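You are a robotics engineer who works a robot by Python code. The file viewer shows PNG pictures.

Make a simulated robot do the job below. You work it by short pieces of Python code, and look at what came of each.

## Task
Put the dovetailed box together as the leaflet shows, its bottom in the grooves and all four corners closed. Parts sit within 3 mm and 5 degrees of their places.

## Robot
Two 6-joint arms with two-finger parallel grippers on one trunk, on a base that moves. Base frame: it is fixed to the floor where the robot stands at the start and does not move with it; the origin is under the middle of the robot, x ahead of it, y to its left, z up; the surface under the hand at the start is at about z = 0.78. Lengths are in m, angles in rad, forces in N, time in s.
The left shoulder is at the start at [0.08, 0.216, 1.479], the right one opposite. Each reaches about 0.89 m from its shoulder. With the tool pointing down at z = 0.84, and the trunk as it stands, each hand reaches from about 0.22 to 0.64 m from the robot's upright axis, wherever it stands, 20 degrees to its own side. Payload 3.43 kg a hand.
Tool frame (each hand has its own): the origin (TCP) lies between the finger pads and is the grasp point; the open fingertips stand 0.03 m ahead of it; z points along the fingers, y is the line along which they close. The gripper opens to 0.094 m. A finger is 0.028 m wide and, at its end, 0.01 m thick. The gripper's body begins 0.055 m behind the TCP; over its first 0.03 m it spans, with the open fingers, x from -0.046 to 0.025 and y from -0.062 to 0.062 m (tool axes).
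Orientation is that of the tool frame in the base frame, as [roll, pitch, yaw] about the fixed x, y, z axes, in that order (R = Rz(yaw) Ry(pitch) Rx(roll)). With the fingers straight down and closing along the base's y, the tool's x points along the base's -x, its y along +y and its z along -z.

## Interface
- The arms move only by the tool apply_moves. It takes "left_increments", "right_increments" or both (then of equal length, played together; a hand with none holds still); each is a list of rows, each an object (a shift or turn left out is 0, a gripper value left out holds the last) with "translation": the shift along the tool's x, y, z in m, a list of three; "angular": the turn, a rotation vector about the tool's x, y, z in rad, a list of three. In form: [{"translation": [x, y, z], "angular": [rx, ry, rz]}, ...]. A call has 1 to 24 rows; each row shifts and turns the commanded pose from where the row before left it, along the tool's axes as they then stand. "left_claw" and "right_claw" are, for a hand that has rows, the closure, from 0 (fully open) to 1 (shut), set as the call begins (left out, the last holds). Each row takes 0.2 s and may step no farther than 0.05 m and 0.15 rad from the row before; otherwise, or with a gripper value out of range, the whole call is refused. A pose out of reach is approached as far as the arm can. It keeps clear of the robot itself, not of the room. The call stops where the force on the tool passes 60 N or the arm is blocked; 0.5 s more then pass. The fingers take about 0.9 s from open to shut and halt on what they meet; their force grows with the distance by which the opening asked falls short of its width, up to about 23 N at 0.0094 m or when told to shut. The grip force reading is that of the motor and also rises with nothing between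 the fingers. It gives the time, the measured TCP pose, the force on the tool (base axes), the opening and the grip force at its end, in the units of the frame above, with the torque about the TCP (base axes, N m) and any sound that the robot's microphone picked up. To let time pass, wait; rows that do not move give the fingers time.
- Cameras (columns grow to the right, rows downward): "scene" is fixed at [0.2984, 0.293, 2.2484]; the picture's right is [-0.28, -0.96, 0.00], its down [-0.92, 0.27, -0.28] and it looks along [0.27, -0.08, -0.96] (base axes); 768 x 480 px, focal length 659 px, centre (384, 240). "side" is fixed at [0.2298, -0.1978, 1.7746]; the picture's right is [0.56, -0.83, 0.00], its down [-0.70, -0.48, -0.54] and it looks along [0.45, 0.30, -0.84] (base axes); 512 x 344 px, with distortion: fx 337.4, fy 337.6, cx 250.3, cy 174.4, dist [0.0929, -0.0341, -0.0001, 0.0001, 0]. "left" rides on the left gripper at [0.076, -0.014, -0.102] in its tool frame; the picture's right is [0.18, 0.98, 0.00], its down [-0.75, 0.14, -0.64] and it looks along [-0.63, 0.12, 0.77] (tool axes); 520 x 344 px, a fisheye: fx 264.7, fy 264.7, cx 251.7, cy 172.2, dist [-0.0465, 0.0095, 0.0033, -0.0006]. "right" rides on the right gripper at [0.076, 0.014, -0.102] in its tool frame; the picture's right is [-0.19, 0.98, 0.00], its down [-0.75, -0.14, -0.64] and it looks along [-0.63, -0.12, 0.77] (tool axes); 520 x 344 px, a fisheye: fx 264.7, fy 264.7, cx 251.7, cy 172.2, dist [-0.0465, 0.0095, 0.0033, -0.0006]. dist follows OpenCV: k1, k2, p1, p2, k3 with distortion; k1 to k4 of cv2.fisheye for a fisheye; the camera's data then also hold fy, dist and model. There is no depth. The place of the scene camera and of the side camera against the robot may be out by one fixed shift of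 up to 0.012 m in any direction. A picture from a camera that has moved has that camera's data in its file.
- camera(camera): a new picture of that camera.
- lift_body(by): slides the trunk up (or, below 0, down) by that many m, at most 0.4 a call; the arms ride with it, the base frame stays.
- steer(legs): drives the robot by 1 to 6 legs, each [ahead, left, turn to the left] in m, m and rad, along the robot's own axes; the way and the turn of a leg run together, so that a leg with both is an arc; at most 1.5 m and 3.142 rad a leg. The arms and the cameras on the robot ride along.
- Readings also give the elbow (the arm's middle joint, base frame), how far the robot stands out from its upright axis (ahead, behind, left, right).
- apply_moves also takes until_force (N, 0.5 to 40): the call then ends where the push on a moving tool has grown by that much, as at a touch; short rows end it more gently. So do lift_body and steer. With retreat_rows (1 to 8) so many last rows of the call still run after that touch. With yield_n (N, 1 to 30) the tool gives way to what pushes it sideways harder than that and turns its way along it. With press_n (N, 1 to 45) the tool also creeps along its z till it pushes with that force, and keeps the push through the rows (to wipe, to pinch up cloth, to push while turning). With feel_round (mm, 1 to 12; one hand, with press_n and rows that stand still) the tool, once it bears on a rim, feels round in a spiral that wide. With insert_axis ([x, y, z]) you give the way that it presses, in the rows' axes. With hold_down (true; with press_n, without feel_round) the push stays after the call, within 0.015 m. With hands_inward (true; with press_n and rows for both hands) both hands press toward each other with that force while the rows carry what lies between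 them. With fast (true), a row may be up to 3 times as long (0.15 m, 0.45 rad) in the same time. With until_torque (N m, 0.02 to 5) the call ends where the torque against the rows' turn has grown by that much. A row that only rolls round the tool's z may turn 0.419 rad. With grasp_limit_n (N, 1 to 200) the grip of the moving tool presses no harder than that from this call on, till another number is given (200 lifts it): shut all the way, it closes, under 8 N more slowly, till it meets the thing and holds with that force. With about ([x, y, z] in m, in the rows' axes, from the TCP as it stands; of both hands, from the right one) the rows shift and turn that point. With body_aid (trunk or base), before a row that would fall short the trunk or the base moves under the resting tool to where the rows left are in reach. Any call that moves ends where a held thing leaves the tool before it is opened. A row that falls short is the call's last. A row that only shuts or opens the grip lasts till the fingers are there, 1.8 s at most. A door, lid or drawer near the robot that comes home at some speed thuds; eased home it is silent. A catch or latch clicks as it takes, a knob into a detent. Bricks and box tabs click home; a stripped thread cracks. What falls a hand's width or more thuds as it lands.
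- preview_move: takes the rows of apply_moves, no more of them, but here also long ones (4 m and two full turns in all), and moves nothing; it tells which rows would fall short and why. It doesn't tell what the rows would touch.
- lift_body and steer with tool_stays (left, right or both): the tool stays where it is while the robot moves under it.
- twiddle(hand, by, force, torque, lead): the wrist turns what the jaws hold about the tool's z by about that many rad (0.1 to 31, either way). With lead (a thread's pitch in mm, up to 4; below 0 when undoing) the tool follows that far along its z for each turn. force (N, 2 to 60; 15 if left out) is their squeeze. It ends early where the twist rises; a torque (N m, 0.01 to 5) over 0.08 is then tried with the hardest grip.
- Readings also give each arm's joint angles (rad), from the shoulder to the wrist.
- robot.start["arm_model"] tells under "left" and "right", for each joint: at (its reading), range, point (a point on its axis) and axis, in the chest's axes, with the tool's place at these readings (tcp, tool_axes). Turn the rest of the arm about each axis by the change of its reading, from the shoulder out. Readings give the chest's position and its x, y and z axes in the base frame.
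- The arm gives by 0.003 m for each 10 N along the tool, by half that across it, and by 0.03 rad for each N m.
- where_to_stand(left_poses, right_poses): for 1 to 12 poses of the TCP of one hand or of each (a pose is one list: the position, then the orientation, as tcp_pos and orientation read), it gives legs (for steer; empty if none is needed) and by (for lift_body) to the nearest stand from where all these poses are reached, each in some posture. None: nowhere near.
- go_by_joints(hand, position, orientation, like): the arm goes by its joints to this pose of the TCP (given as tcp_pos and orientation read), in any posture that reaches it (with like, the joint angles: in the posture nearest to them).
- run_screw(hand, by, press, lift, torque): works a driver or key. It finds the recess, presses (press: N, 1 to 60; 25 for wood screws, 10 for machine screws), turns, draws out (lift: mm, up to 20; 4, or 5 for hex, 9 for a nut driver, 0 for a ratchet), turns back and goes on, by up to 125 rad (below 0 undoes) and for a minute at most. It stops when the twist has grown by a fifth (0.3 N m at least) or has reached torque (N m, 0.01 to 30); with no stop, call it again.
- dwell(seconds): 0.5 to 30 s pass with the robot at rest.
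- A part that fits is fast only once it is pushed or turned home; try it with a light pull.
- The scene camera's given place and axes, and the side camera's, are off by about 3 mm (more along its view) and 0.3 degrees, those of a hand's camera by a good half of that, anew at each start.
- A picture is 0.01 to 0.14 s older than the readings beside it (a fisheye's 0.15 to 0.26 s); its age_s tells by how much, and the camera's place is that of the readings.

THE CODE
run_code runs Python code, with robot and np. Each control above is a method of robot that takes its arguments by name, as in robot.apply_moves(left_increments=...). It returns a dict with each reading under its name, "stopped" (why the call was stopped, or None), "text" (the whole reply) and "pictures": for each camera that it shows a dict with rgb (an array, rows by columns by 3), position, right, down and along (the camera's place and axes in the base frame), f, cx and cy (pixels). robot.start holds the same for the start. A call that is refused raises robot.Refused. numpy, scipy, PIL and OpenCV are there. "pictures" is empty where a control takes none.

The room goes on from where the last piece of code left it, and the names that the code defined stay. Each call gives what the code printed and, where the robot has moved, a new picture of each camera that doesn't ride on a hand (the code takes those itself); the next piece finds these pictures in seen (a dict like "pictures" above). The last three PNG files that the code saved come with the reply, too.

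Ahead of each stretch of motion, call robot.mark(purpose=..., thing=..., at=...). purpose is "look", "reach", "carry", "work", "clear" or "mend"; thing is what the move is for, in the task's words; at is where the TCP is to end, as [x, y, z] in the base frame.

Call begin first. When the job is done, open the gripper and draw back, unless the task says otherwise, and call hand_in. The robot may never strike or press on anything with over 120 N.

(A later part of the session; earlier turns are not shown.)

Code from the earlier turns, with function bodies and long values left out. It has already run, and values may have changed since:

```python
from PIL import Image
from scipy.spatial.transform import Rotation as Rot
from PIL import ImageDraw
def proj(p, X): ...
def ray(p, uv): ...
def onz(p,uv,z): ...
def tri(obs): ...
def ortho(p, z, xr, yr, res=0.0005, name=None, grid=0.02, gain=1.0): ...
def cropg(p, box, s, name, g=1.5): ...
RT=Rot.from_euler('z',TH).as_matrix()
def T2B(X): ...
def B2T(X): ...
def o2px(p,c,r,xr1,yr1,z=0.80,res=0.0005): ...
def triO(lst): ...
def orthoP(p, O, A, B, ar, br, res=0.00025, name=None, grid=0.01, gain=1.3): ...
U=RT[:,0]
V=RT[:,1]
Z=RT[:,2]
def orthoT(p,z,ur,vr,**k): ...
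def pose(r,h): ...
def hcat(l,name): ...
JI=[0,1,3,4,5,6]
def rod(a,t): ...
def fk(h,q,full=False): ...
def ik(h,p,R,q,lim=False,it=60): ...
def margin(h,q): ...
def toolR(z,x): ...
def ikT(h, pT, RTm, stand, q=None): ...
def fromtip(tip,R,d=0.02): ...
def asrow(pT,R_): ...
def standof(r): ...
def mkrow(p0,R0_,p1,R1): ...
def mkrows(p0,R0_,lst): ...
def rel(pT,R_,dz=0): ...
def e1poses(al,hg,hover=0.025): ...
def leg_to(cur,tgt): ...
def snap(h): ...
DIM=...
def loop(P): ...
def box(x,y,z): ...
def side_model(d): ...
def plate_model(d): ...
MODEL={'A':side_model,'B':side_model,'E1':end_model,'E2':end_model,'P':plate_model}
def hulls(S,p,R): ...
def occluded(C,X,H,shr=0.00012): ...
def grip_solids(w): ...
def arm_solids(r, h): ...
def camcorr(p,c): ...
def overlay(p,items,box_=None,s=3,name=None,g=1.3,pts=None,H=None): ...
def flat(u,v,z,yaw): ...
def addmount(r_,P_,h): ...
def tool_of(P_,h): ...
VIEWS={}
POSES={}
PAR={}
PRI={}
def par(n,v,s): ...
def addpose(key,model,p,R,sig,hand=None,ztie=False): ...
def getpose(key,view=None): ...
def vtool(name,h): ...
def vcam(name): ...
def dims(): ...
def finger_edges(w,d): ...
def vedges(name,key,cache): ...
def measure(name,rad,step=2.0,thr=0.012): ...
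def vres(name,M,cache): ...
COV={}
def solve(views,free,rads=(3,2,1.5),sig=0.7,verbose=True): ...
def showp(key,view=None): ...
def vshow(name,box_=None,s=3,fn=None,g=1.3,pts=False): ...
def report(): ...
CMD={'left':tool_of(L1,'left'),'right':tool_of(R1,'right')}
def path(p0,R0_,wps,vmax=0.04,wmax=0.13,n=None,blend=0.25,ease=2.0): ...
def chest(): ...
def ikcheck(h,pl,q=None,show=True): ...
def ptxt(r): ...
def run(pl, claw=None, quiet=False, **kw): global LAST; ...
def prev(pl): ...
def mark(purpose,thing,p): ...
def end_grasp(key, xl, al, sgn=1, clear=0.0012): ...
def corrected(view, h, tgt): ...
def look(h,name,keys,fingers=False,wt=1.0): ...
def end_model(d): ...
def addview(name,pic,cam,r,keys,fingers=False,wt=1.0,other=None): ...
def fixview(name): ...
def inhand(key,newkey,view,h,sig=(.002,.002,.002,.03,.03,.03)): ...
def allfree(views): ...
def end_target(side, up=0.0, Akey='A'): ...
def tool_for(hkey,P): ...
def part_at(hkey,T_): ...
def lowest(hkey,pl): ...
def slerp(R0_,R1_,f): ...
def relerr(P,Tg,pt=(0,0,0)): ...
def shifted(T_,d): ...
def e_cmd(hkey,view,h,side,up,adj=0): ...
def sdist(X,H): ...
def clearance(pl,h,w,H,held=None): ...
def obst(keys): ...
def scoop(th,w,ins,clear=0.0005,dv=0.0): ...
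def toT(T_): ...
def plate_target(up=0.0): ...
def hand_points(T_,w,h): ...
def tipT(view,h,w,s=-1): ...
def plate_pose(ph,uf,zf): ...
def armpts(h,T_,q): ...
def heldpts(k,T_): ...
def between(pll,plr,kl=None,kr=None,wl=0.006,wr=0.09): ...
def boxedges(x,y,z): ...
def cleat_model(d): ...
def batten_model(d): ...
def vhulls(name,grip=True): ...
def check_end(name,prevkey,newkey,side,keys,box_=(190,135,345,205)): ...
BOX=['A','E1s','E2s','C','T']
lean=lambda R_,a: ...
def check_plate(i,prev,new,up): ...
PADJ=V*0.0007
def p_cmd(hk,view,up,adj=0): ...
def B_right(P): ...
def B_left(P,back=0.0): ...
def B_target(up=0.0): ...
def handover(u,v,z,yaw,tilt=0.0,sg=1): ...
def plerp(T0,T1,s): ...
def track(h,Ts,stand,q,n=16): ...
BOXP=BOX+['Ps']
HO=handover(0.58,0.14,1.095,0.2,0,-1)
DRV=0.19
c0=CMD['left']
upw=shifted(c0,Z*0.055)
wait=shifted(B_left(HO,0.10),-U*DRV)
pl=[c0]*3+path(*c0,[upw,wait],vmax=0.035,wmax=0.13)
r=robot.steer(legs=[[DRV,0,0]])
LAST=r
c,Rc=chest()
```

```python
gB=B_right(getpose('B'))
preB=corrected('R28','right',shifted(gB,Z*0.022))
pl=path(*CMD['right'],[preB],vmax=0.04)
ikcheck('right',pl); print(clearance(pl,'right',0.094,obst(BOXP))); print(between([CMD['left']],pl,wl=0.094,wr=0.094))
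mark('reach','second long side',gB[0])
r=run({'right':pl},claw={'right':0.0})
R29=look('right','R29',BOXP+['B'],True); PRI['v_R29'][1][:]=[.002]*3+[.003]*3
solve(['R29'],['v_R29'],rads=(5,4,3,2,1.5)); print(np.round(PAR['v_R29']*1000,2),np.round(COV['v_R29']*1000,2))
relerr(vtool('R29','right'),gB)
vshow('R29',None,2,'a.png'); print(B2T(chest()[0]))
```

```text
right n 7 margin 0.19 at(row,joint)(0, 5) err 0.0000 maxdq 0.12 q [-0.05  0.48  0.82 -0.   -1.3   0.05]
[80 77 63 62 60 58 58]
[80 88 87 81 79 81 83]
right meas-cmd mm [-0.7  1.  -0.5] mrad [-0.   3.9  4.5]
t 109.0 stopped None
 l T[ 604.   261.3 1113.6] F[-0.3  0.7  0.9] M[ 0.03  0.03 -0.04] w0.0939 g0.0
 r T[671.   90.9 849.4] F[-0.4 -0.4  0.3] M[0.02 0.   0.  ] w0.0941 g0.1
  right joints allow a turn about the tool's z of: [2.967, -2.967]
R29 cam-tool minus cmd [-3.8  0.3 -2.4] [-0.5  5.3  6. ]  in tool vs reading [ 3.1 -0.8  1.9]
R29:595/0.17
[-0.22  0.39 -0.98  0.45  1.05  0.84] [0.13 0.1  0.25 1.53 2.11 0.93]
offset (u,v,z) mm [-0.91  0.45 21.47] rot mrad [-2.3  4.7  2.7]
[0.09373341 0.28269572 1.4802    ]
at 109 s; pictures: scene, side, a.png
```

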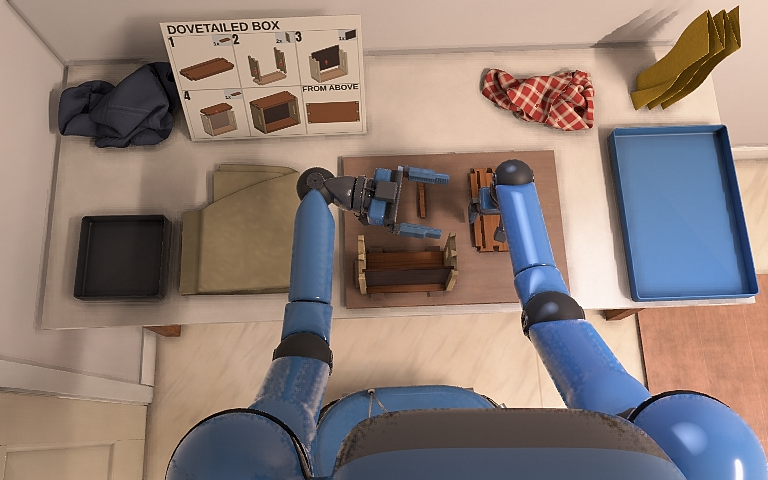

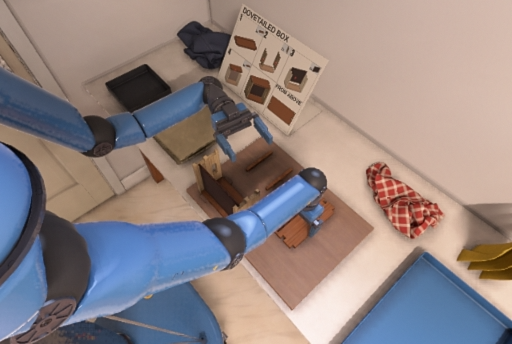

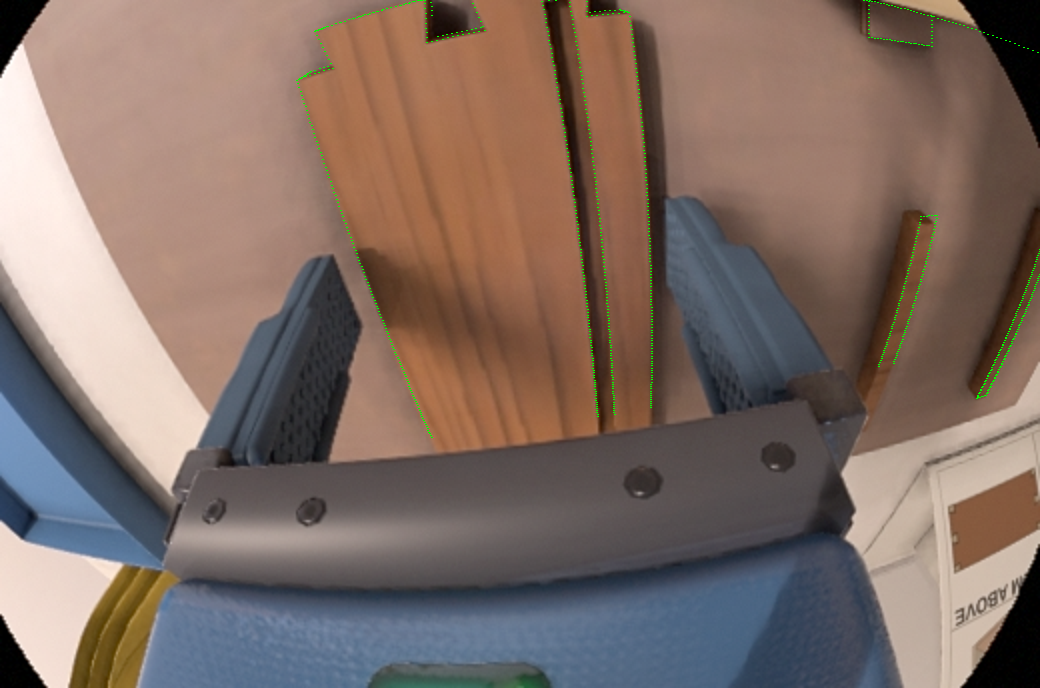

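```python
gBc=corrected('R29','right',shifted(gB,-Z*0.0015))
pl=path(*CMD['right'],[gBc],vmax=0.006,ease=1)
r=run({'right':pl},claw={'right':0.0},until_force=4)
R30=look('right','R30',BOXP+['B'],True); PRI['v_R30'][1][:]=[.002]*3+[.003]*3
solve(['R30'],['v_R30'],rads=(4,3,2,1.5)); print(np.round(PAR['v_R30']*1000,2))
relerr(vtool('R30','right'),gB)
vshow('R30',None,2,'a.png')
```

```text
right meas-cmd mm [-1.6  0.3  1.4] mrad [-1.4 -1.4  2.1]
t 110.9 stopped stopped in row 5 (right hand): the force on the tool changed by as much as was asked; the commanded pose now lies on the row's line, as far along as the tool got
 l T[ 604.1  261.2 1113.6] F[0.3 0.6 0. ] M[0.03 0.02 0.03] w0.0939 g0.0
 r T[671.   89.7 828.4] F[ 0.9 -0.6  0.7] M[0.04 0.04 0.01] w0.0941 g0.0
  right joints allow a turn about the tool's z of: [2.967, -2.967]
  stopped in row 5 (right hand): the force on the tool changed by as much as was asked; the commanded pose now lies on the row's line, as far along as the tool got
R30 cam-tool minus cmd [-0.  -0.1 -1.6] [1.4 2.7 3.1]  in tool vs reading [ 0.  -0.1  1.6]
R30:489/0.18
[-0.99  0.31 -0.59  0.16  2.72  0.5 ]
offset (u,v,z) mm [ 1.36 -0.44  0.24] rot mrad [-0.1 -2.9 -1.2]
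at 111 s; pictures: scene, side, a.png
```

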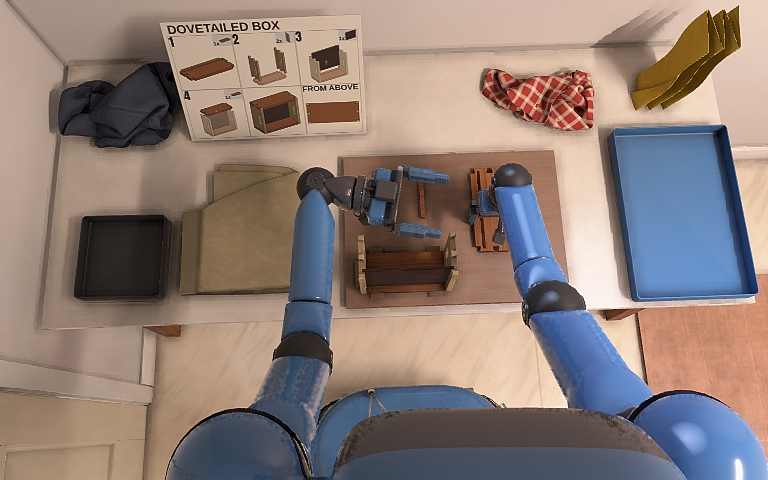

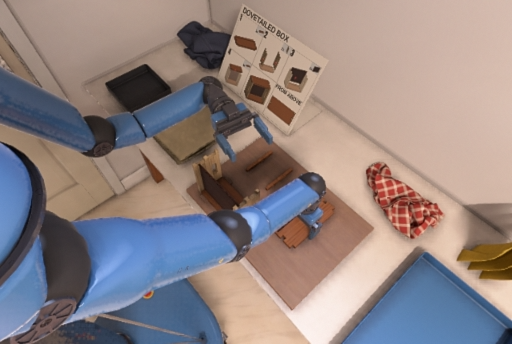

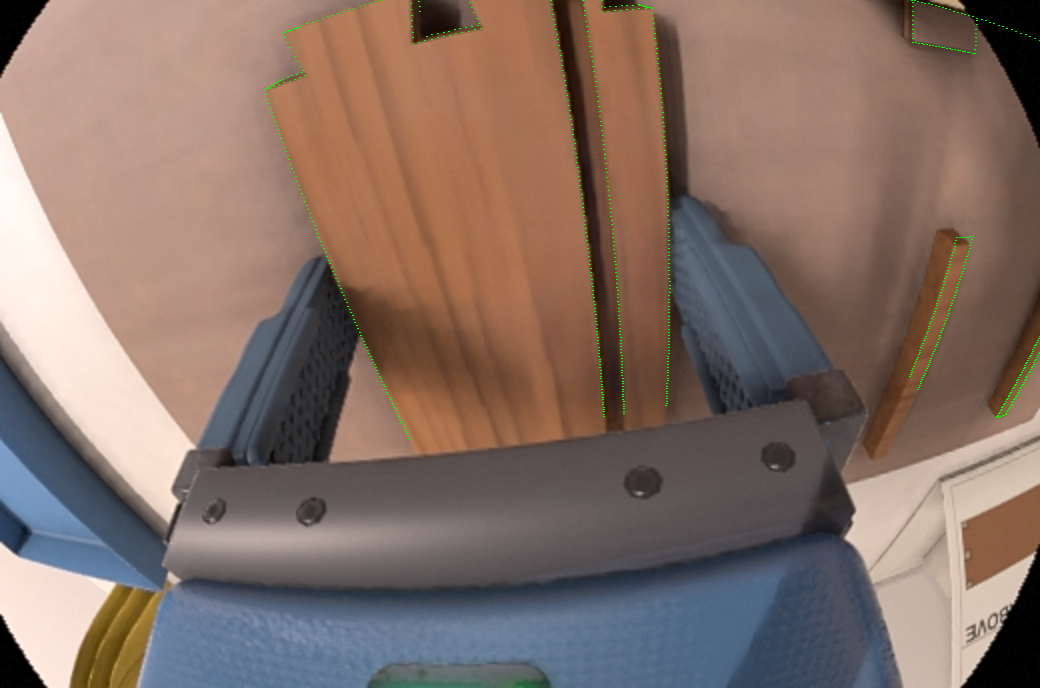

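```python
r=run({'right':[CMD['right']]*3},claw={'right':1.0})
if 0.084<r['right_width']<0.092:
    mark('carry','second long side',B_right(HO)[0])
    pl=path(*CMD['right'],[shifted(CMD['right'],Z*0.03)],vmax=0.012,ease=2)
    r=run({'right':pl},claw={'right':1.0})
    inhand('B','Bh','R30','right')
    R31=look('right','R31',['T','C','A','E1s','Bh'],True); PRI['v_R31'][1][:]=[.001]*3+[.002]*3
    solve(['R31'],['v_R31','p_Bh'],rads=(5,4,3,2,1.5)); print(np.round(PAR['v_R31']*1000,2),np.round(PAR['p_Bh']*1000,2))
    showp('Bh','R31'); print(getpose('Bh'))
    vshow('R31',None,2,'a.png')
```

```text
right meas-cmd mm [-0.2 -0.5  0.1] mrad [2.2 2.  0. ]
t 112.0 stopped None
 l T[ 604.   261.1 1113.7] F[-0.2  0.4  0.2] M[-0.02 -0.01  0.01] w0.0939 g0.0
 r T[670.8  89.3 828.5] F[-0.8  0.1  1.6] M[0.09 0.14 0.  ] w0.0897 g23.2
  left_mean force: [-0.14, 0.03, -0.1]
  right_mean force: [-0.31, 0.15, 1.13]
  right joints allow a turn about the tool's z of: [2.967, -2.967]
right meas-cmd mm [-0.2  0.3 -0.7] mrad [ 1.2  7.  -2. ]
t 113.4 stopped None
 l T[ 604.2  261.2 1113.6] F[-0.1  0.7  0. ] M[ 0.01 -0.01  0.02] w0.0939 g0.1
 r T[670.8  90.  857.7] F[-1.   0.1 -1.3] M[-0.02  0.04 -0.01] w0.0897 g23.0
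  right joints allow a turn about the tool's z of: [2.967, -2.967]
R31 cam-tool minus cmd [ 0.1 -2.1 -0.9] [-0.1  5.3  0.2]  in tool vs reading [-0.3 -2.4  0.2]
R31:533/0.17
[-1.34  0.73 -0.53 -0.06 -0.44  0.32] [-0.1   0.85 -0.43  0.46 -8.83 -1.77]
Bh [692.98  88.92 837.94] x [-0.9999  0.0098  0.0105] y [-0.0098 -1.      0.0004] sd [0.07 0.11 0.42 8.86 4.74 1.28]
(array([-0.02067041, -0.00039183,  0.02023279]), array([[ 0.99993047,  0.00054074, -0.01177967],
       [ 0.00054548, -0.99999977,  0.00039908],
       [-0.01177945, -0.00040548, -0.99993054]]))
at 113 s; pictures: scene, side, a.png
```

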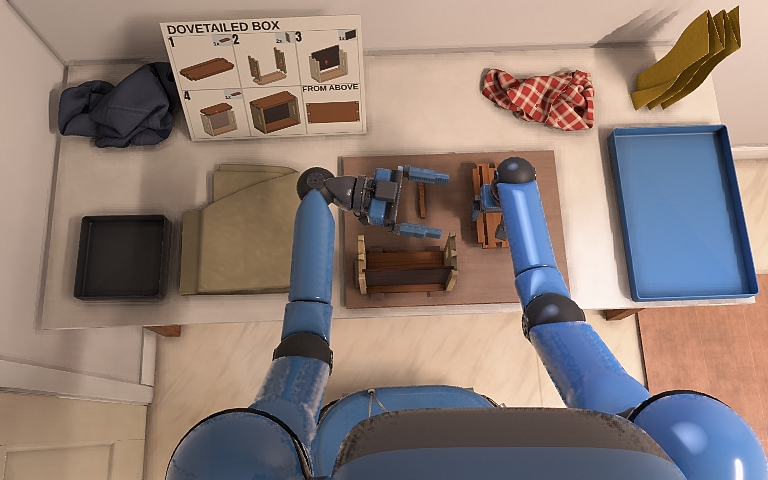

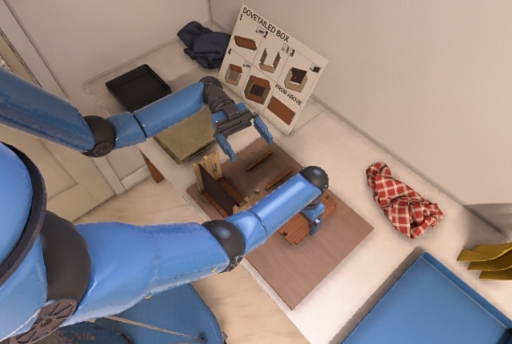

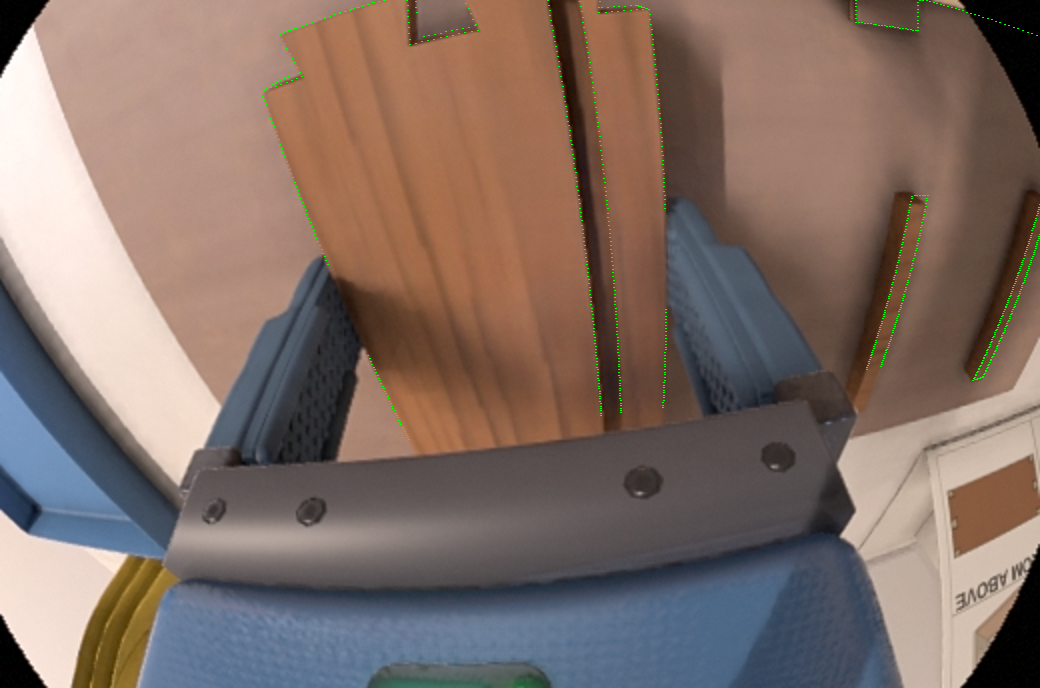

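```python
c0=CMD['right']; hoR=tool_for('Bh',HO)
f=0.12
w1=(c0[0]+Z*0.10+(hoR[0]-c0[0]-Z*0.1)*0.1,slerp(c0[1],hoR[1],f))
w2=plerp(w1,hoR,0.55); w2=shifted(w2,-V*0.012)
plr=path(*c0,[w1,w2,hoR],vmax=0.035,wmax=0.11)
n=len(plr)
lap=path(*CMD['left'],[B_left(HO,0.035)],vmax=0.02,n=7)
pll=[CMD['left']]*(n-6)+lap
print(n,len(pll)); ikcheck('right',plr); ikcheck('left',pll)
print(clearance(plr,'right',0.09,obst(BOXP),'Bh')); print(clearance(pll,'left',0.094,obst(BOXP)))
print(between(pll,plr,None,'Bh',wl=0.094,wr=0.09)); print(lowest('Bh',plr).T)
prev({'right':plr}); prev({'left':lap})
```

```text
22 23
right n 22 margin 0.25 at(row,joint)(21, 5) err 0.0000 maxdq 0.18 q [ 0.39  0.11  1.42  1.57 -1.76 -1.62]
left n 23 margin 0.31 at(row,joint)(0, 5) err 0.0000 maxdq 0.03 q [-0.21  0.33  1.25  1.57 -1.56 -1.57]
[49 51 48 46 46 46 45 45 45 45 53 55 56 60 57 56 55 50 49 44 48 47]
[55 55 55 55 55 55 55 55 55 55 55 55 55 55 55 55 55 55 56 56 60 63 63]
[ 80  83  91  98  94  94  99 103  91  75  61  48  42  44  47  55  64  63  54  43  30  21  18]
[[591 592 592 593 593 594 596 598 600 602 605 607 609 612 614 616 617 618 618 618 618 545]
 [ 54  53  53  52  52  52  53  54  57  59  63  67  72  79  87  96 105 115 125 135 142 147]
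 [834 855 883 903 916 921 921 922 923 925 928 931 935 940 945 952 959 967 975 985 992 995]]
every row is in reach
every row is in reach
at 113 s; pictures: scene, side
```

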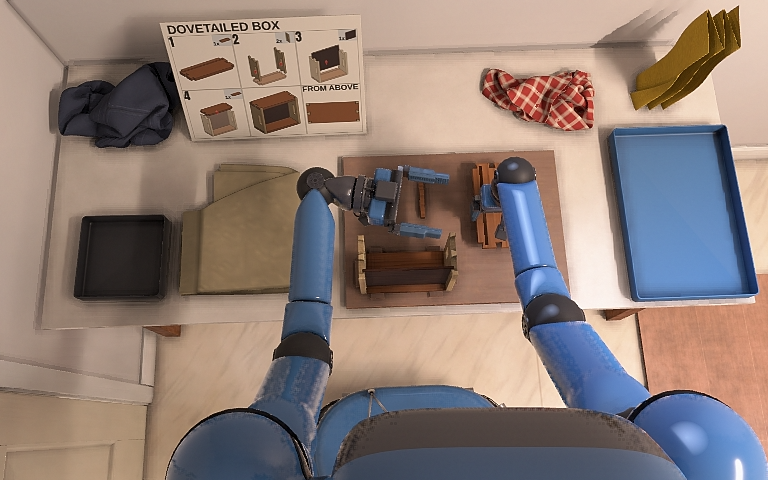

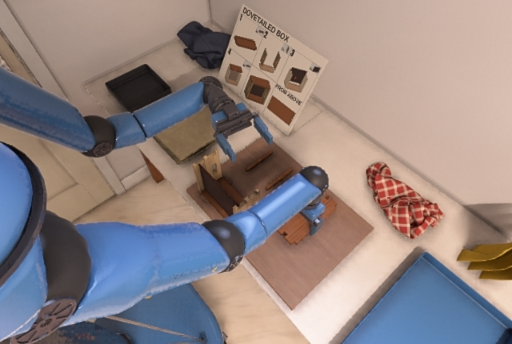

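```python
a={'right_increments':mkrows(*CMD['right'],plr+[plr[-1]]*2),'left_increments':mkrows(*CMD['left'],pll+[B_left(HO,0)])}
print(robot.preview_move(**a)['text'])
print(between([B_left(HO,0)],[hoR],None,None,wl=0.094,wr=0.09))
```

```text
every row is in reach
[11]
at 113 s; pictures: scene, side
```

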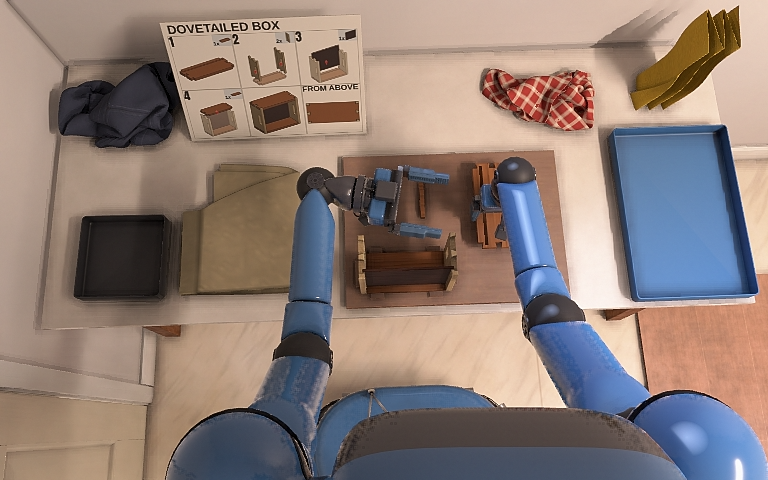

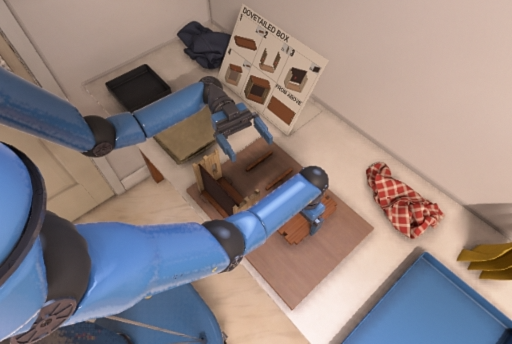

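```python
r=run({'right':plr,'left':pll},claw={'right':1.0,'left':0.0})
addpose('Bh2','B',*getpose('Bh'),[.001,.0005,.001,.005,.03,.005],hand='right')
R32=look('right','R32',['Bh2'],True); PRI['v_R32'][1][:]=[1e-5]*6
solve(['R32'],['p_Bh2'],rads=(4,3,2,1.5)); print(np.round(PAR['p_Bh2']*1000,2)); showp('Bh2','R32')
addpose('Bx','B',*getpose('Bh2','R32'),[.004]*3+[.02]*3)
L11=look('left','L11',['Bx'],True); PRI['v_L11'][1][:]=[1e-5]*6
solve(['L11'],['p_Bx'],rads=(8,6,4,3,2,1.5)); print(np.round(PAR['p_Bx']*1000,2)); showp('Bx')
a=vshow('R32',None,1.5); b=vshow('L11',None,2,'b.png'); a.save('a.png')
tp,tR=vtool('L11','left'); g=B_left(getpose('Bx')); print('in tool',np.round(tR.T@(g[0]-tp)*1000,2),np.round(Rot.from_matrix(tR.T@g[1]).as_rotvec()*1000,1))
```

```text
right meas-cmd mm [ 1.2 -1.2  0.6] mrad [ 1.3  4.  -4.6]
left meas-cmd mm [-1.7  0.2  1.2] mrad [-0.6 -2.7  3.4]
t 118.4 stopped None
 l T[ 590.2  199.  1114.2] F[-0.3 -0.8  0.4] M[ 0.01 -0.02 -0.01] w0.0939 g0.1
 r T[ 576.8  119.3 1074.7] F[ 0.3 -0.9 -1.8] M[-0.06  0.02  0.01] w0.0897 g22.8
  left joints allow a turn about the tool's z of: [1.396, -4.538]
  right joints allow a turn about the tool's z of: [4.538, -1.396]
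R32 cam-tool minus cmd [ 2.   0.6 -0. ] [-1.2  2.7 -5.3]  in tool vs reading [ 0.7 -0.5  1.9]
R32:366/0.19
[ 0.13 -0.31  0.79  1.08 12.49  2.83]
Bh2 [ 581.3   138.95 1095.15] x [ 0.0019  0.0117 -0.9999] y [ 0.9788 -0.2046 -0.0005] sd [0.1  0.1  0.31 4.28 4.47 1.31]
L11 cam-tool minus cmd [ 0.6  3.4 -1.7] [ 2.  -3.9  4. ]  in tool vs reading [ 2.9  1.7 -3.6]
L11:254/0.17
[ 0.24  0.3   2.53 -3.06 -4.12  3.8 ]
Bx [ 581.08  136.41 1094.88] x [ 0.0048  0.0069 -1.    ] y [ 0.9795 -0.2016  0.0033] sd [0.62 0.14 0.41 6.49 7.03 2.55]
in tool [-0.36  2.55 40.12] [6.7 6.4 0.3]
at 118 s; pictures: scene, side, b.png, a.png
```

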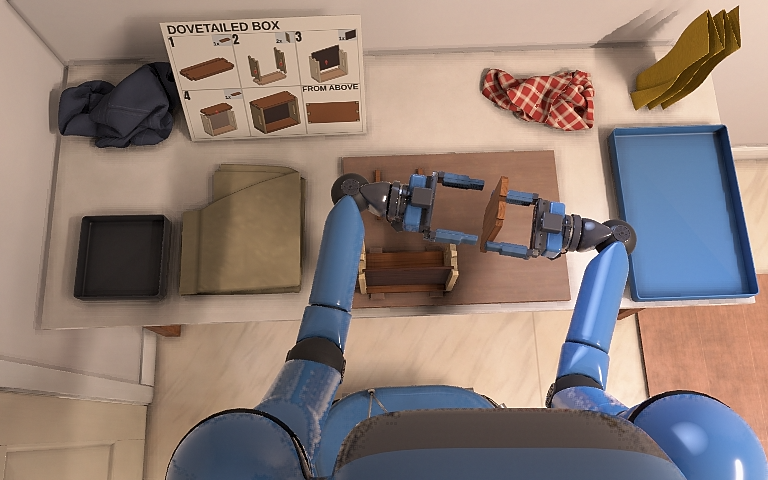

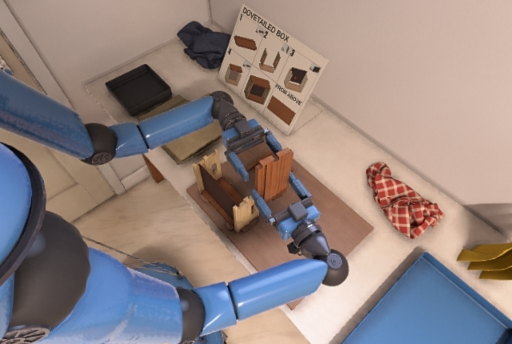

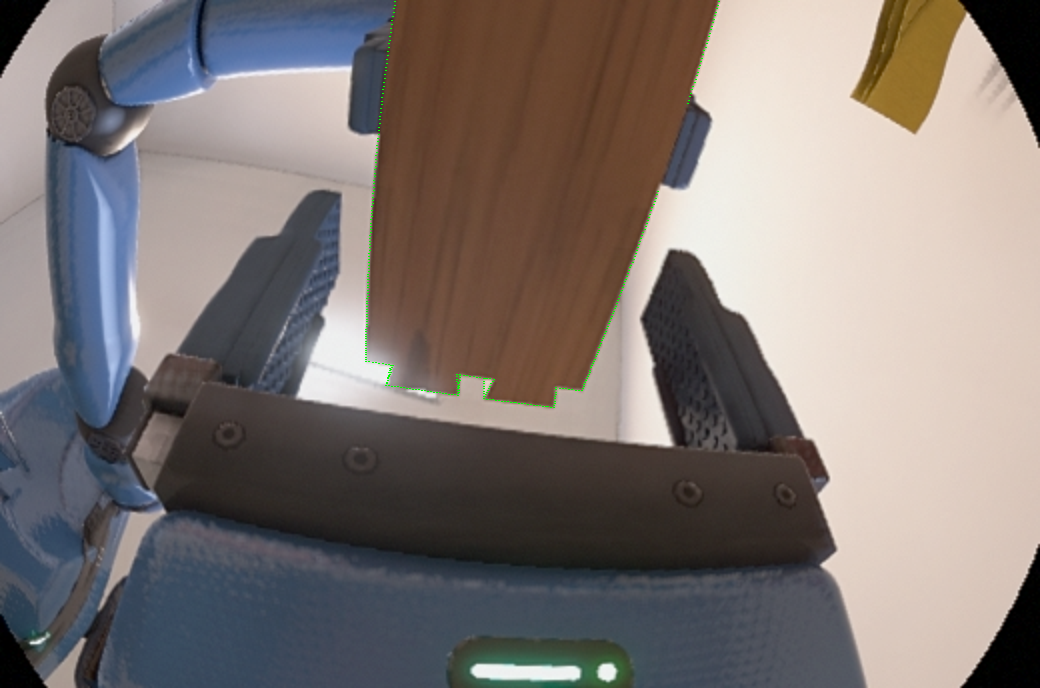

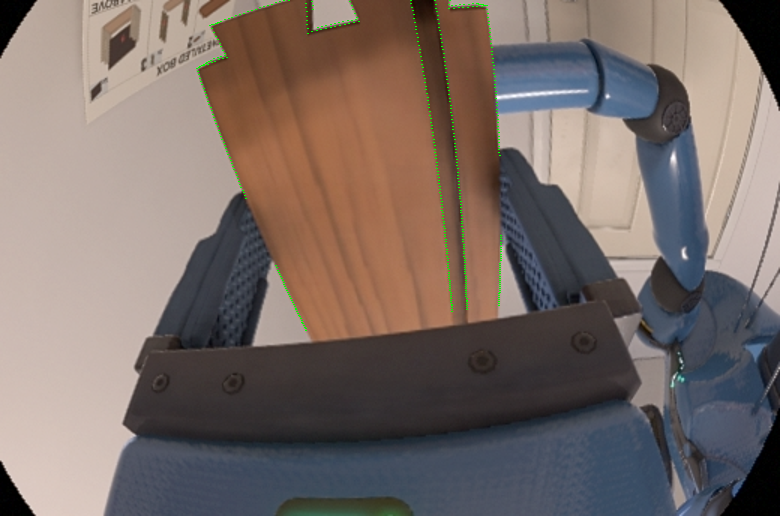

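```python
gx=getpose('Bx')
gL=corrected('L11','left',B_left(gx)); mid=corrected('L11','left',B_left(gx,0.024))
pl=path(*CMD['left'],[mid,gL],vmax=0.008,ease=1)
mark('reach','second long side',gL[0])
r=run({'left':pl},claw={'left':0.0},until_force=3)
addpose('Bx2','B',*getpose('Bx'),[.003]*3+[.01]*3)
L12=look('left','L12',['Bx2'],True); PRI['v_L12'][1][:]=[1e-5]*6
solve(['L12'],['p_Bx2'],rads=(8,6,4,3,2,1.5)); print(np.round(PAR['p_Bx2']*1000,2)); showp('Bx2')
b=vshow('L12',None,2,'b.png')
tp,tR=vtool('L12','left'); g=B_left(getpose('Bx2')); print('in tool',np.round(tR.T@(g[0]-tp)*1000,2),np.round(Rot.from_matrix(tR.T@g[1]).as_rotvec()*1000,1))
```

```text
left meas-cmd mm [-1.7 -0.2 -0.3] mrad [-0.8 -0.7  5.1]
t 120.5 stopped None
 l T[ 584.9  158.8 1113. ] F[ 0.1  0.2 -0.2] M[ 0.06  0.   -0.01] w0.0939 g0.1
 r T[ 577.1  119.1 1074.6] F[-0.1  0.6 -0.7] M[ 0.    0.   -0.01] w0.0897 g22.9
  left joints allow a turn about the tool's z of: [1.396, -4.538]
L12 cam-tool minus cmd [ 0.   2.8 -2. ] [ 1.1 -0.9  0.7]  in tool vs reading [ 1.7  1.1 -3.2]
L12:169/0.22
[ 0.    0.35  0.7   0.09 -0.91 -1.94]
Bx2 [ 581.28  135.66 1094.88] x [ 0.0028  0.0064 -1.    ] y [ 0.9794 -0.2017  0.0014] sd [3.   0.12 0.31 9.99 5.42 2.67]
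in tool [-0.9   0.54  0.1 ] [-0.7  0.2  0.4]
at 121 s; pictures: scene, side, b.png
```

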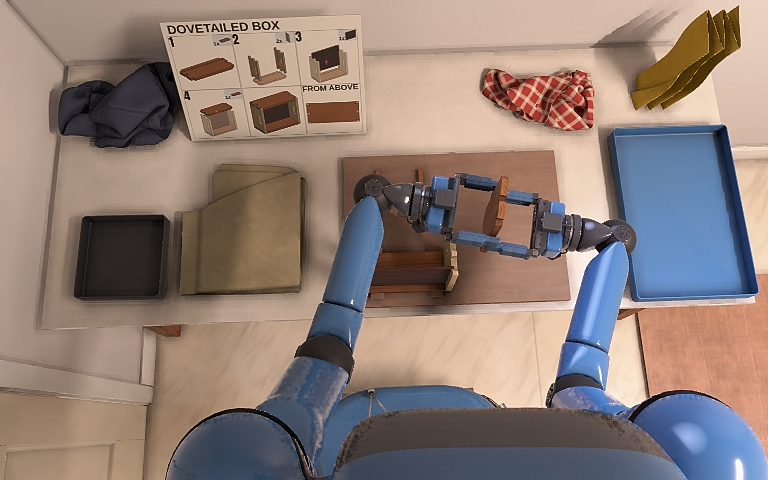

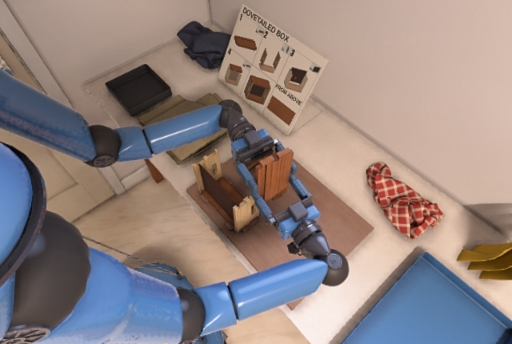

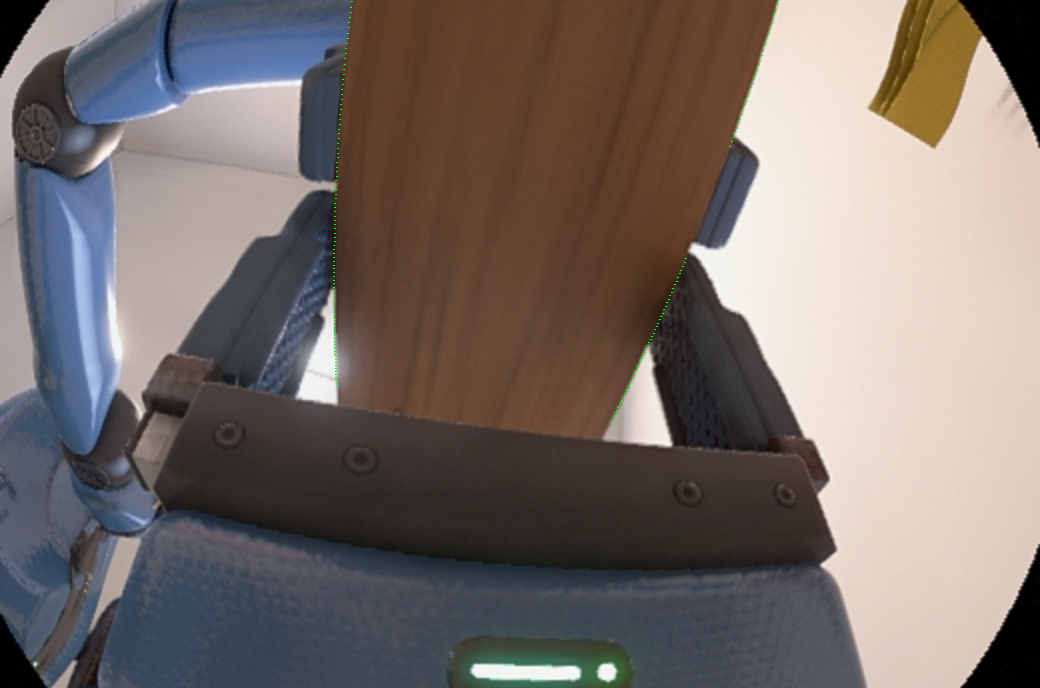

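```python
r=run({'left':[CMD['left']]*3},claw={'left':1.0})
inhand('Bx2','Bl','L12','left',(.001,.002,.002,.02,.02,.02))
L13=look('left','L13',['Bl'],True); PRI['v_L13'][1][:]=[1e-5]*6
solve(['L13'],['p_Bl'],rads=(4,3,2,1.5)); print(np.round(PAR['p_Bl']*1000,2)); print(getpose('Bl'))
b=vshow('L13',None,2,'b.png')
```

```text
left meas-cmd mm [-1.6 -0.3  0.1] mrad [-1.6  0.   2.1]
t 121.7 stopped None
 l T[ 585.   158.7 1113.4] F[0.9 1.  1.9] M[-0.02 -0.    0.03] w0.0897 g22.8
 r T[ 576.9  119.2 1074.3] F[-0.3 -0.2 -2.4] M[-0.05 -0.02 -0.01] w0.0897 g23.6
  left_mean force: [0.21, 0.08, 0.54]
  right_mean force: [-0.47, -0.1, -1.64]
  left joints allow a turn about the tool's z of: [1.396, -4.538]
L13 cam-tool minus cmd [ 0.1  2.7 -1.6] [ 0.4 -0.4  1.1]  in tool vs reading [ 1.7  1.1 -3.3]
L13:126/0.12
[-0.   -0.21 -1.08 -1.37  0.59 -0.14]
(array([0.017109  , 0.00035426, 0.02401328]), array([[ 0.99999967, -0.00021103,  0.00077968],
       [ 0.00020941,  0.99999782,  0.0020762 ],
       [-0.00078011, -0.00207604,  0.99999754]]))
at 122 s; pictures: scene, side, b.png
```

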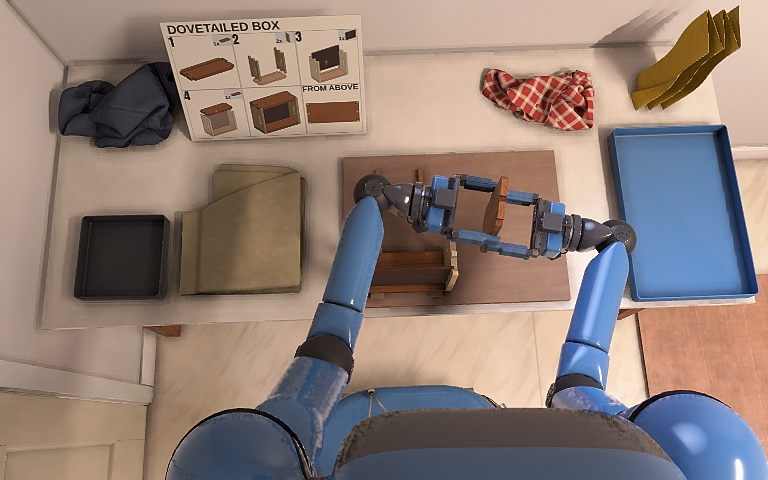

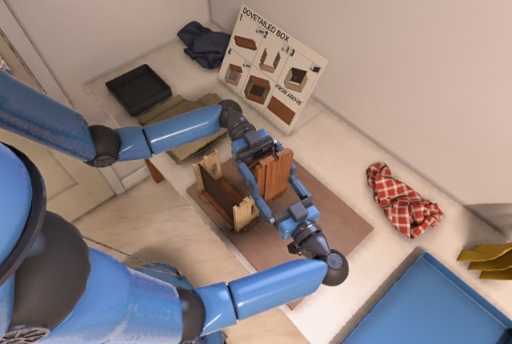

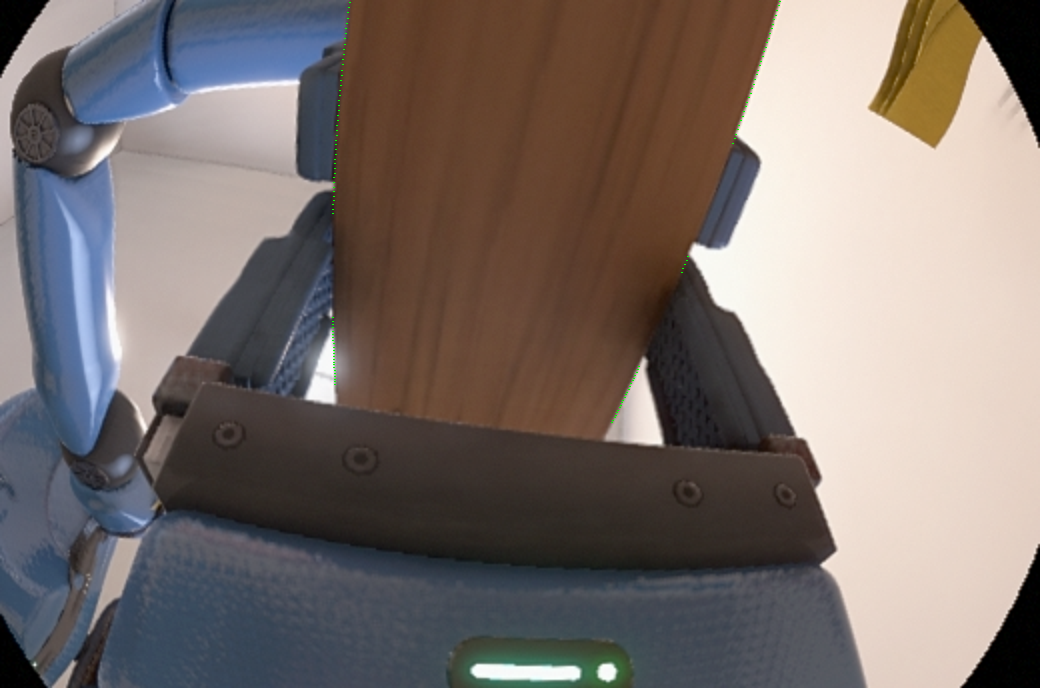

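```python
def viewer(tgt,alpha,psi,d):
    hd=np.array([np.sin(psi),np.cos(psi),0]); z=hd*np.sin(alpha)+np.array([0,0,-np.cos(alpha)]); R=toolR(z,-hd*np.cos(alpha)+np.array([0,0,-np.sin(alpha)]))
    return T2B(np.array(tgt)-z*d),RT@R
c0=CMD['right']; back=shifted(c0,-c0[1][:,2]*0.035)
cl=CMD['left']
BT=lambda up: shifted(B_target(up),PADJ)
hovL=tool_for('Bl',BT(0.030))
for alpha,psi,d in [(0.7,0.2,0.125),(0.7,0.4,0.125),(0.85,0.3,0.125),(0.85,0.5,0.125),(1.0,0.4,0.125),(1.0,0.6,0.125)]:
    vw=viewer([0.554,0.2,0.955],alpha,psi,d); plr=path(*c0,[back,vw],vmax=0.02,wmax=0.1); print(alpha,psi,np.round(B2T(vw[0]),3),end=' '); ikcheck('right',plr)
w1=plerp(cl,hovL,0.5); w1=shifted(w1,Z*0.035); w2=shifted(hovL,Z*0.025)
pll=path(*cl,[w1,w2,hovL],vmax=0.025,wmax=0.11); ikcheck('left',pll)
print(clearance(pll,'left',0.09,obst(BOXP),'Bl')); print(lowest('Bl',pll).T)
q=np.array(LAST['left_joint angles'])[JI]
for T_ in pll: q=ikcheck('left',[T_],q,False); print(np.round(q,2),np.round(B2T(T_[0]),3))
```

```text
0.7 0.2 [0.538 0.121 1.051] right n 13 margin 0.12 at(row,joint)(12, 5) err 0.0000 maxdq 0.10 q [ 0.22  0.01  1.96  0.74 -1.88 -1.32]
0.7 0.4 [0.523 0.126 1.051] right n 13 margin 0.18 at(row,joint)(2, 5) err 0.0000 maxdq 0.10 q [ 0.21 -0.11  2.08  0.7  -1.76 -1.16]
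0.85 0.3 [0.526 0.11  1.037] right n 12 margin 0.18 at(row,joint)(3, 5) err 0.0000 maxdq 0.09 q [ 0.32 -0.07  1.94  0.88 -1.78 -1.36]
0.85 0.5 [0.509 0.118 1.037] right n 12 margin 0.18 at(row,joint)(2, 5) err 0.0000 maxdq 0.10 q [ 0.31 -0.21  2.07  0.83 -1.62 -1.23]
1.0 0.4 [0.513 0.103 1.023] right n 10 margin 0.18 at(row,joint)(2, 5) err 0.0000 maxdq 0.09 q [ 0.42 -0.16  1.9   1.01 -1.68 -1.44]
1.0 0.6 [0.495 0.113 1.023] right n 11 margin 0.19 at(row,joint)(2, 5) err 0.0000 maxdq 0.10 q [ 0.4  -0.31  2.03  0.98 -1.49 -1.34]
left n 18 margin 0.05 at(row,joint)(15, 5) err 0.0000 maxdq 0.11 q [-0.52  0.25  1.65  0.   -1.89 -1.06]
[46 37 31 28 27 35 38 41 41 40 40 41 38 37 40 38 24 18]
[[617 617 616 615 614 613 611 610 608 606 604 602 599 596 593 591 508 508]
 [134 150 171 192 212 233 253 273 292 310 328 344 359 373 386 396 210 210]
 [995 991 987 985 984 984 985 988 989 988 988 989 991 993 996 995 980 974]]
[-0.29  0.34  1.25  1.54 -1.48 -1.55] [0.586 0.161 1.113]
[-0.28  0.32  1.32  1.45 -1.49 -1.48] [0.584 0.167 1.11 ]
[-0.27  0.3   1.4   1.35 -1.51 -1.4 ] [0.582 0.175 1.107]
[-0.27  0.29  1.48  1.24 -1.55 -1.33] [0.58  0.183 1.104]
[-0.27  0.28  1.54  1.14 -1.58 -1.26] [0.578 0.191 1.101]
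[-0.28  0.28  1.6   1.03 -1.63 -1.21] [0.575 0.2   1.098]
[-0.29  0.27  1.65  0.93 -1.68 -1.16] [0.573 0.208 1.095]
[-0.3   0.27  1.7   0.83 -1.73 -1.12] [0.571 0.216 1.092]
[-0.32  0.27  1.73  0.73 -1.77 -1.09] [0.569 0.224 1.086]
[-0.34  0.27  1.74  0.63 -1.81 -1.08] [0.567 0.232 1.077]
[-0.37  0.27  1.75  0.53 -1.85 -1.07] [0.564 0.24  1.068]
[-0.4   0.27  1.76  0.42 -1.88 -1.06] [0.562 0.248 1.059]
[-0.43  0.27  1.76  0.31 -1.91 -1.06] [0.56  0.256 1.05 ]
[-0.46  0.27  1.74  0.21 -1.93 -1.06] [0.558 0.265 1.041]
[-0.49  0.26  1.73  0.1  -1.95 -1.06] [0.555 0.273 1.032]
[-0.51  0.26  1.7   0.02 -1.95 -1.06] [0.554 0.279 1.02 ]
[-0.52  0.25  1.66  0.   -1.91 -1.06] [0.553 0.28  1.004]
[-0.52  0.25  1.65  0.   -1.89 -1.06] [0.553 0.28  0.998]
at 122 s; pictures: none, as the robot has not moved
```

```python
vw=viewer([0.554,0.2,0.955],0.85,0.4,0.128)
w1=plerp(cl,hovL,0.45); w1=shifted(w1,Z*0.045); w2=shifted(hovL,Z*0.018)
pl_l=path(*cl,[w1,w2,hovL],vmax=0.025,wmax=0.11,n=18)
pll=[cl]*6+pl_l
wd=path(*c0,[back],vmax=0.012,n=4,ease=1)
plr=[c0]*3+wd+path(*back,[vw],vmax=0.02,wmax=0.07,n=14)
ikcheck('left',pll); ikcheck('right',plr)
print(clearance(pll,'left',0.09,obst(BOXP),'Bl')); print(clearance(plr,'right',0.094,obst(BOXP)))
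print(between(pll,plr,'Bl',None,wl=0.09,wr=0.094))
plr=plr+[plr[-1]]*(len(pll)-len(plr))
print(robot.preview_move(right_increments=mkrows(*CMD['right'],plr),left_increments=mkrows(*CMD['left'],pll))['text'])
# what the right camera would see
def fakecam(view,T_):
    pc=dict(vcam(view)); tp,tR=vtool(view,'right'); M=T_[1]@tR.T
    pc['position']=T_[0]+M@(np.array(pc['position'])-tp)
    for k in ('right','down','along'): pc[k]=M@np.array(pc[k])
    return pc
pc=fakecam('R30',vw); items={'x':None}
im=Image.fromarray(VIEWS['R30']['pic']['rgb']).resize((1040,688)); d=ImageDraw.Draw(im)
for mk,P in [(POSES[k]['model'],getpose(k)) for k in BOXP]+[('B',BT(0.03))]:
    for a,b in MODEL[mk](DIM)[0]@P[1].T+P[0]:
        X=proj(pc,a+(b-a)*np.linspace(0,1,8)[:,None])*2; d.line([tuple(x) for x in X],fill=(255,255,0) if mk=='B' else (0,255,0))
im.save('a.png')
```

```text
left n 24 margin 0.06 at(row,joint)(21, 5) err 0.0000 maxdq 0.11 q [-0.52  0.25  1.65  0.   -1.89 -1.06]
right n 21 margin 0.16 at(row,joint)(6, 5) err 0.0000 maxdq 0.07 q [ 0.33 -0.14  2.01  0.86 -1.72 -1.3 ]
[50 50 50 50 50 50 46 38 35 34 35 38 49 52 48 45 43 42 41 34 35 35 24 18]
[104 104 104 104 104 105 110 110 106 101  98  93  89  85  80  76  72  68  64  61  60]
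[ 7  7  7  7  7 14 20 25 31 37 44 51 55 58 58 58 51 43 38 39 44 53 63 66]
every row is in reach
at 122 s; pictures: scene, side, a.png
```

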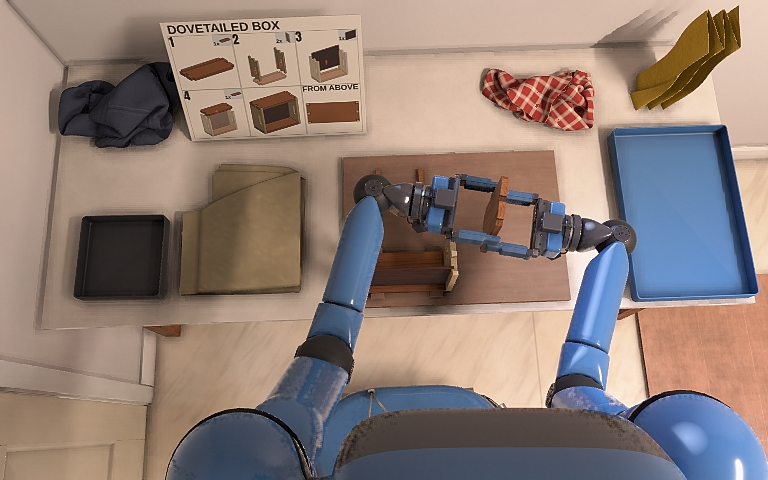

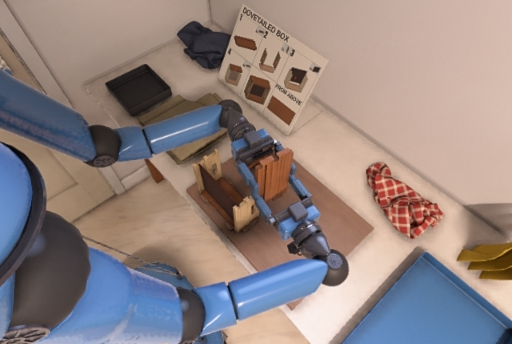

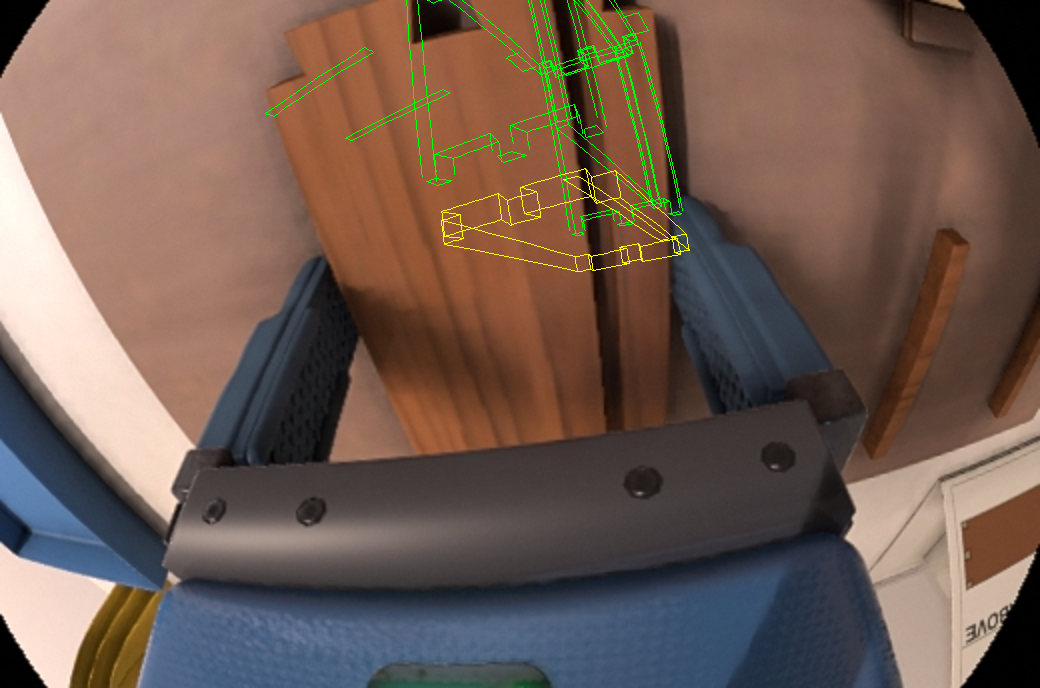

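```python
vw=viewer([0.540,0.203,0.955],0.85,0.4,0.128)
plr=[c0]*3+wd+path(*back,[vw],vmax=0.02,wmax=0.07,n=14)
ikcheck('right',plr); b_=between(pll,plr,'Bl',None,wl=0.09,wr=0.094); print(b_)
assert b_[9:].min()>25
mark('carry','second long side',tool_for('Bl',BT(0))[0])
r=run({'right':plr,'left':pll},claw={'right':0.0,'left':1.0})
print(B2T(chest()[0]))
L14=look('left','L14',BOXP+['Bl'],True); R33=look('right','R33',BOXP+['Bl'],True)
a=vshow('L14',None,2,'a.png'); b=vshow('R33',None,2,'b.png')
```

```text
right n 21 margin 0.16 at(row,joint)(6, 5) err 0.0000 maxdq 0.07 q [ 0.34 -0.18  2.05  0.86 -1.72 -1.3 ]
[ 7  7  7  7  7 14 20 25 31 37 44 51 56 59 59 60 55 48 46 47 53 60 69 72]
right meas-cmd mm [1.  0.5 0.1] mrad [-4.1  0.6 -0.8]
left meas-cmd mm [-1.5 -0.7 -0.4] mrad [-6.2  1.5  2.1]
t 127.5 stopped None
 l T[551.8 279.6 998.1] F[-0.8  0.1 -0.5] M[-0.01  0.01  0.01] w0.0897 g22.7
 r T[ 503.5  114.9 1039.6] F[-0.6  0.3 -0.3] M[-0.01 -0.01  0.01] w0.0940 g0.1
  left joints allow a turn about the tool's z of: [1.92, -4.014]
  right joints allow a turn about the tool's z of: [4.189, -1.571]
[0.09375743 0.28259865 1.4802    ]
L14 cam-tool minus cmd [-0.7 -0.6  0.3] [-4.7  0.   1.8]  in tool vs reading [ 0.1  0.8 -0.7]
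R33 cam-tool minus cmd [ 1.7  1.1 -0.7] [-4.6 -2.5 -0.7]  in tool vs reading [ 0.1 -0.4  1.2]
at 127 s; pictures: scene, side, a.png, b.png
```

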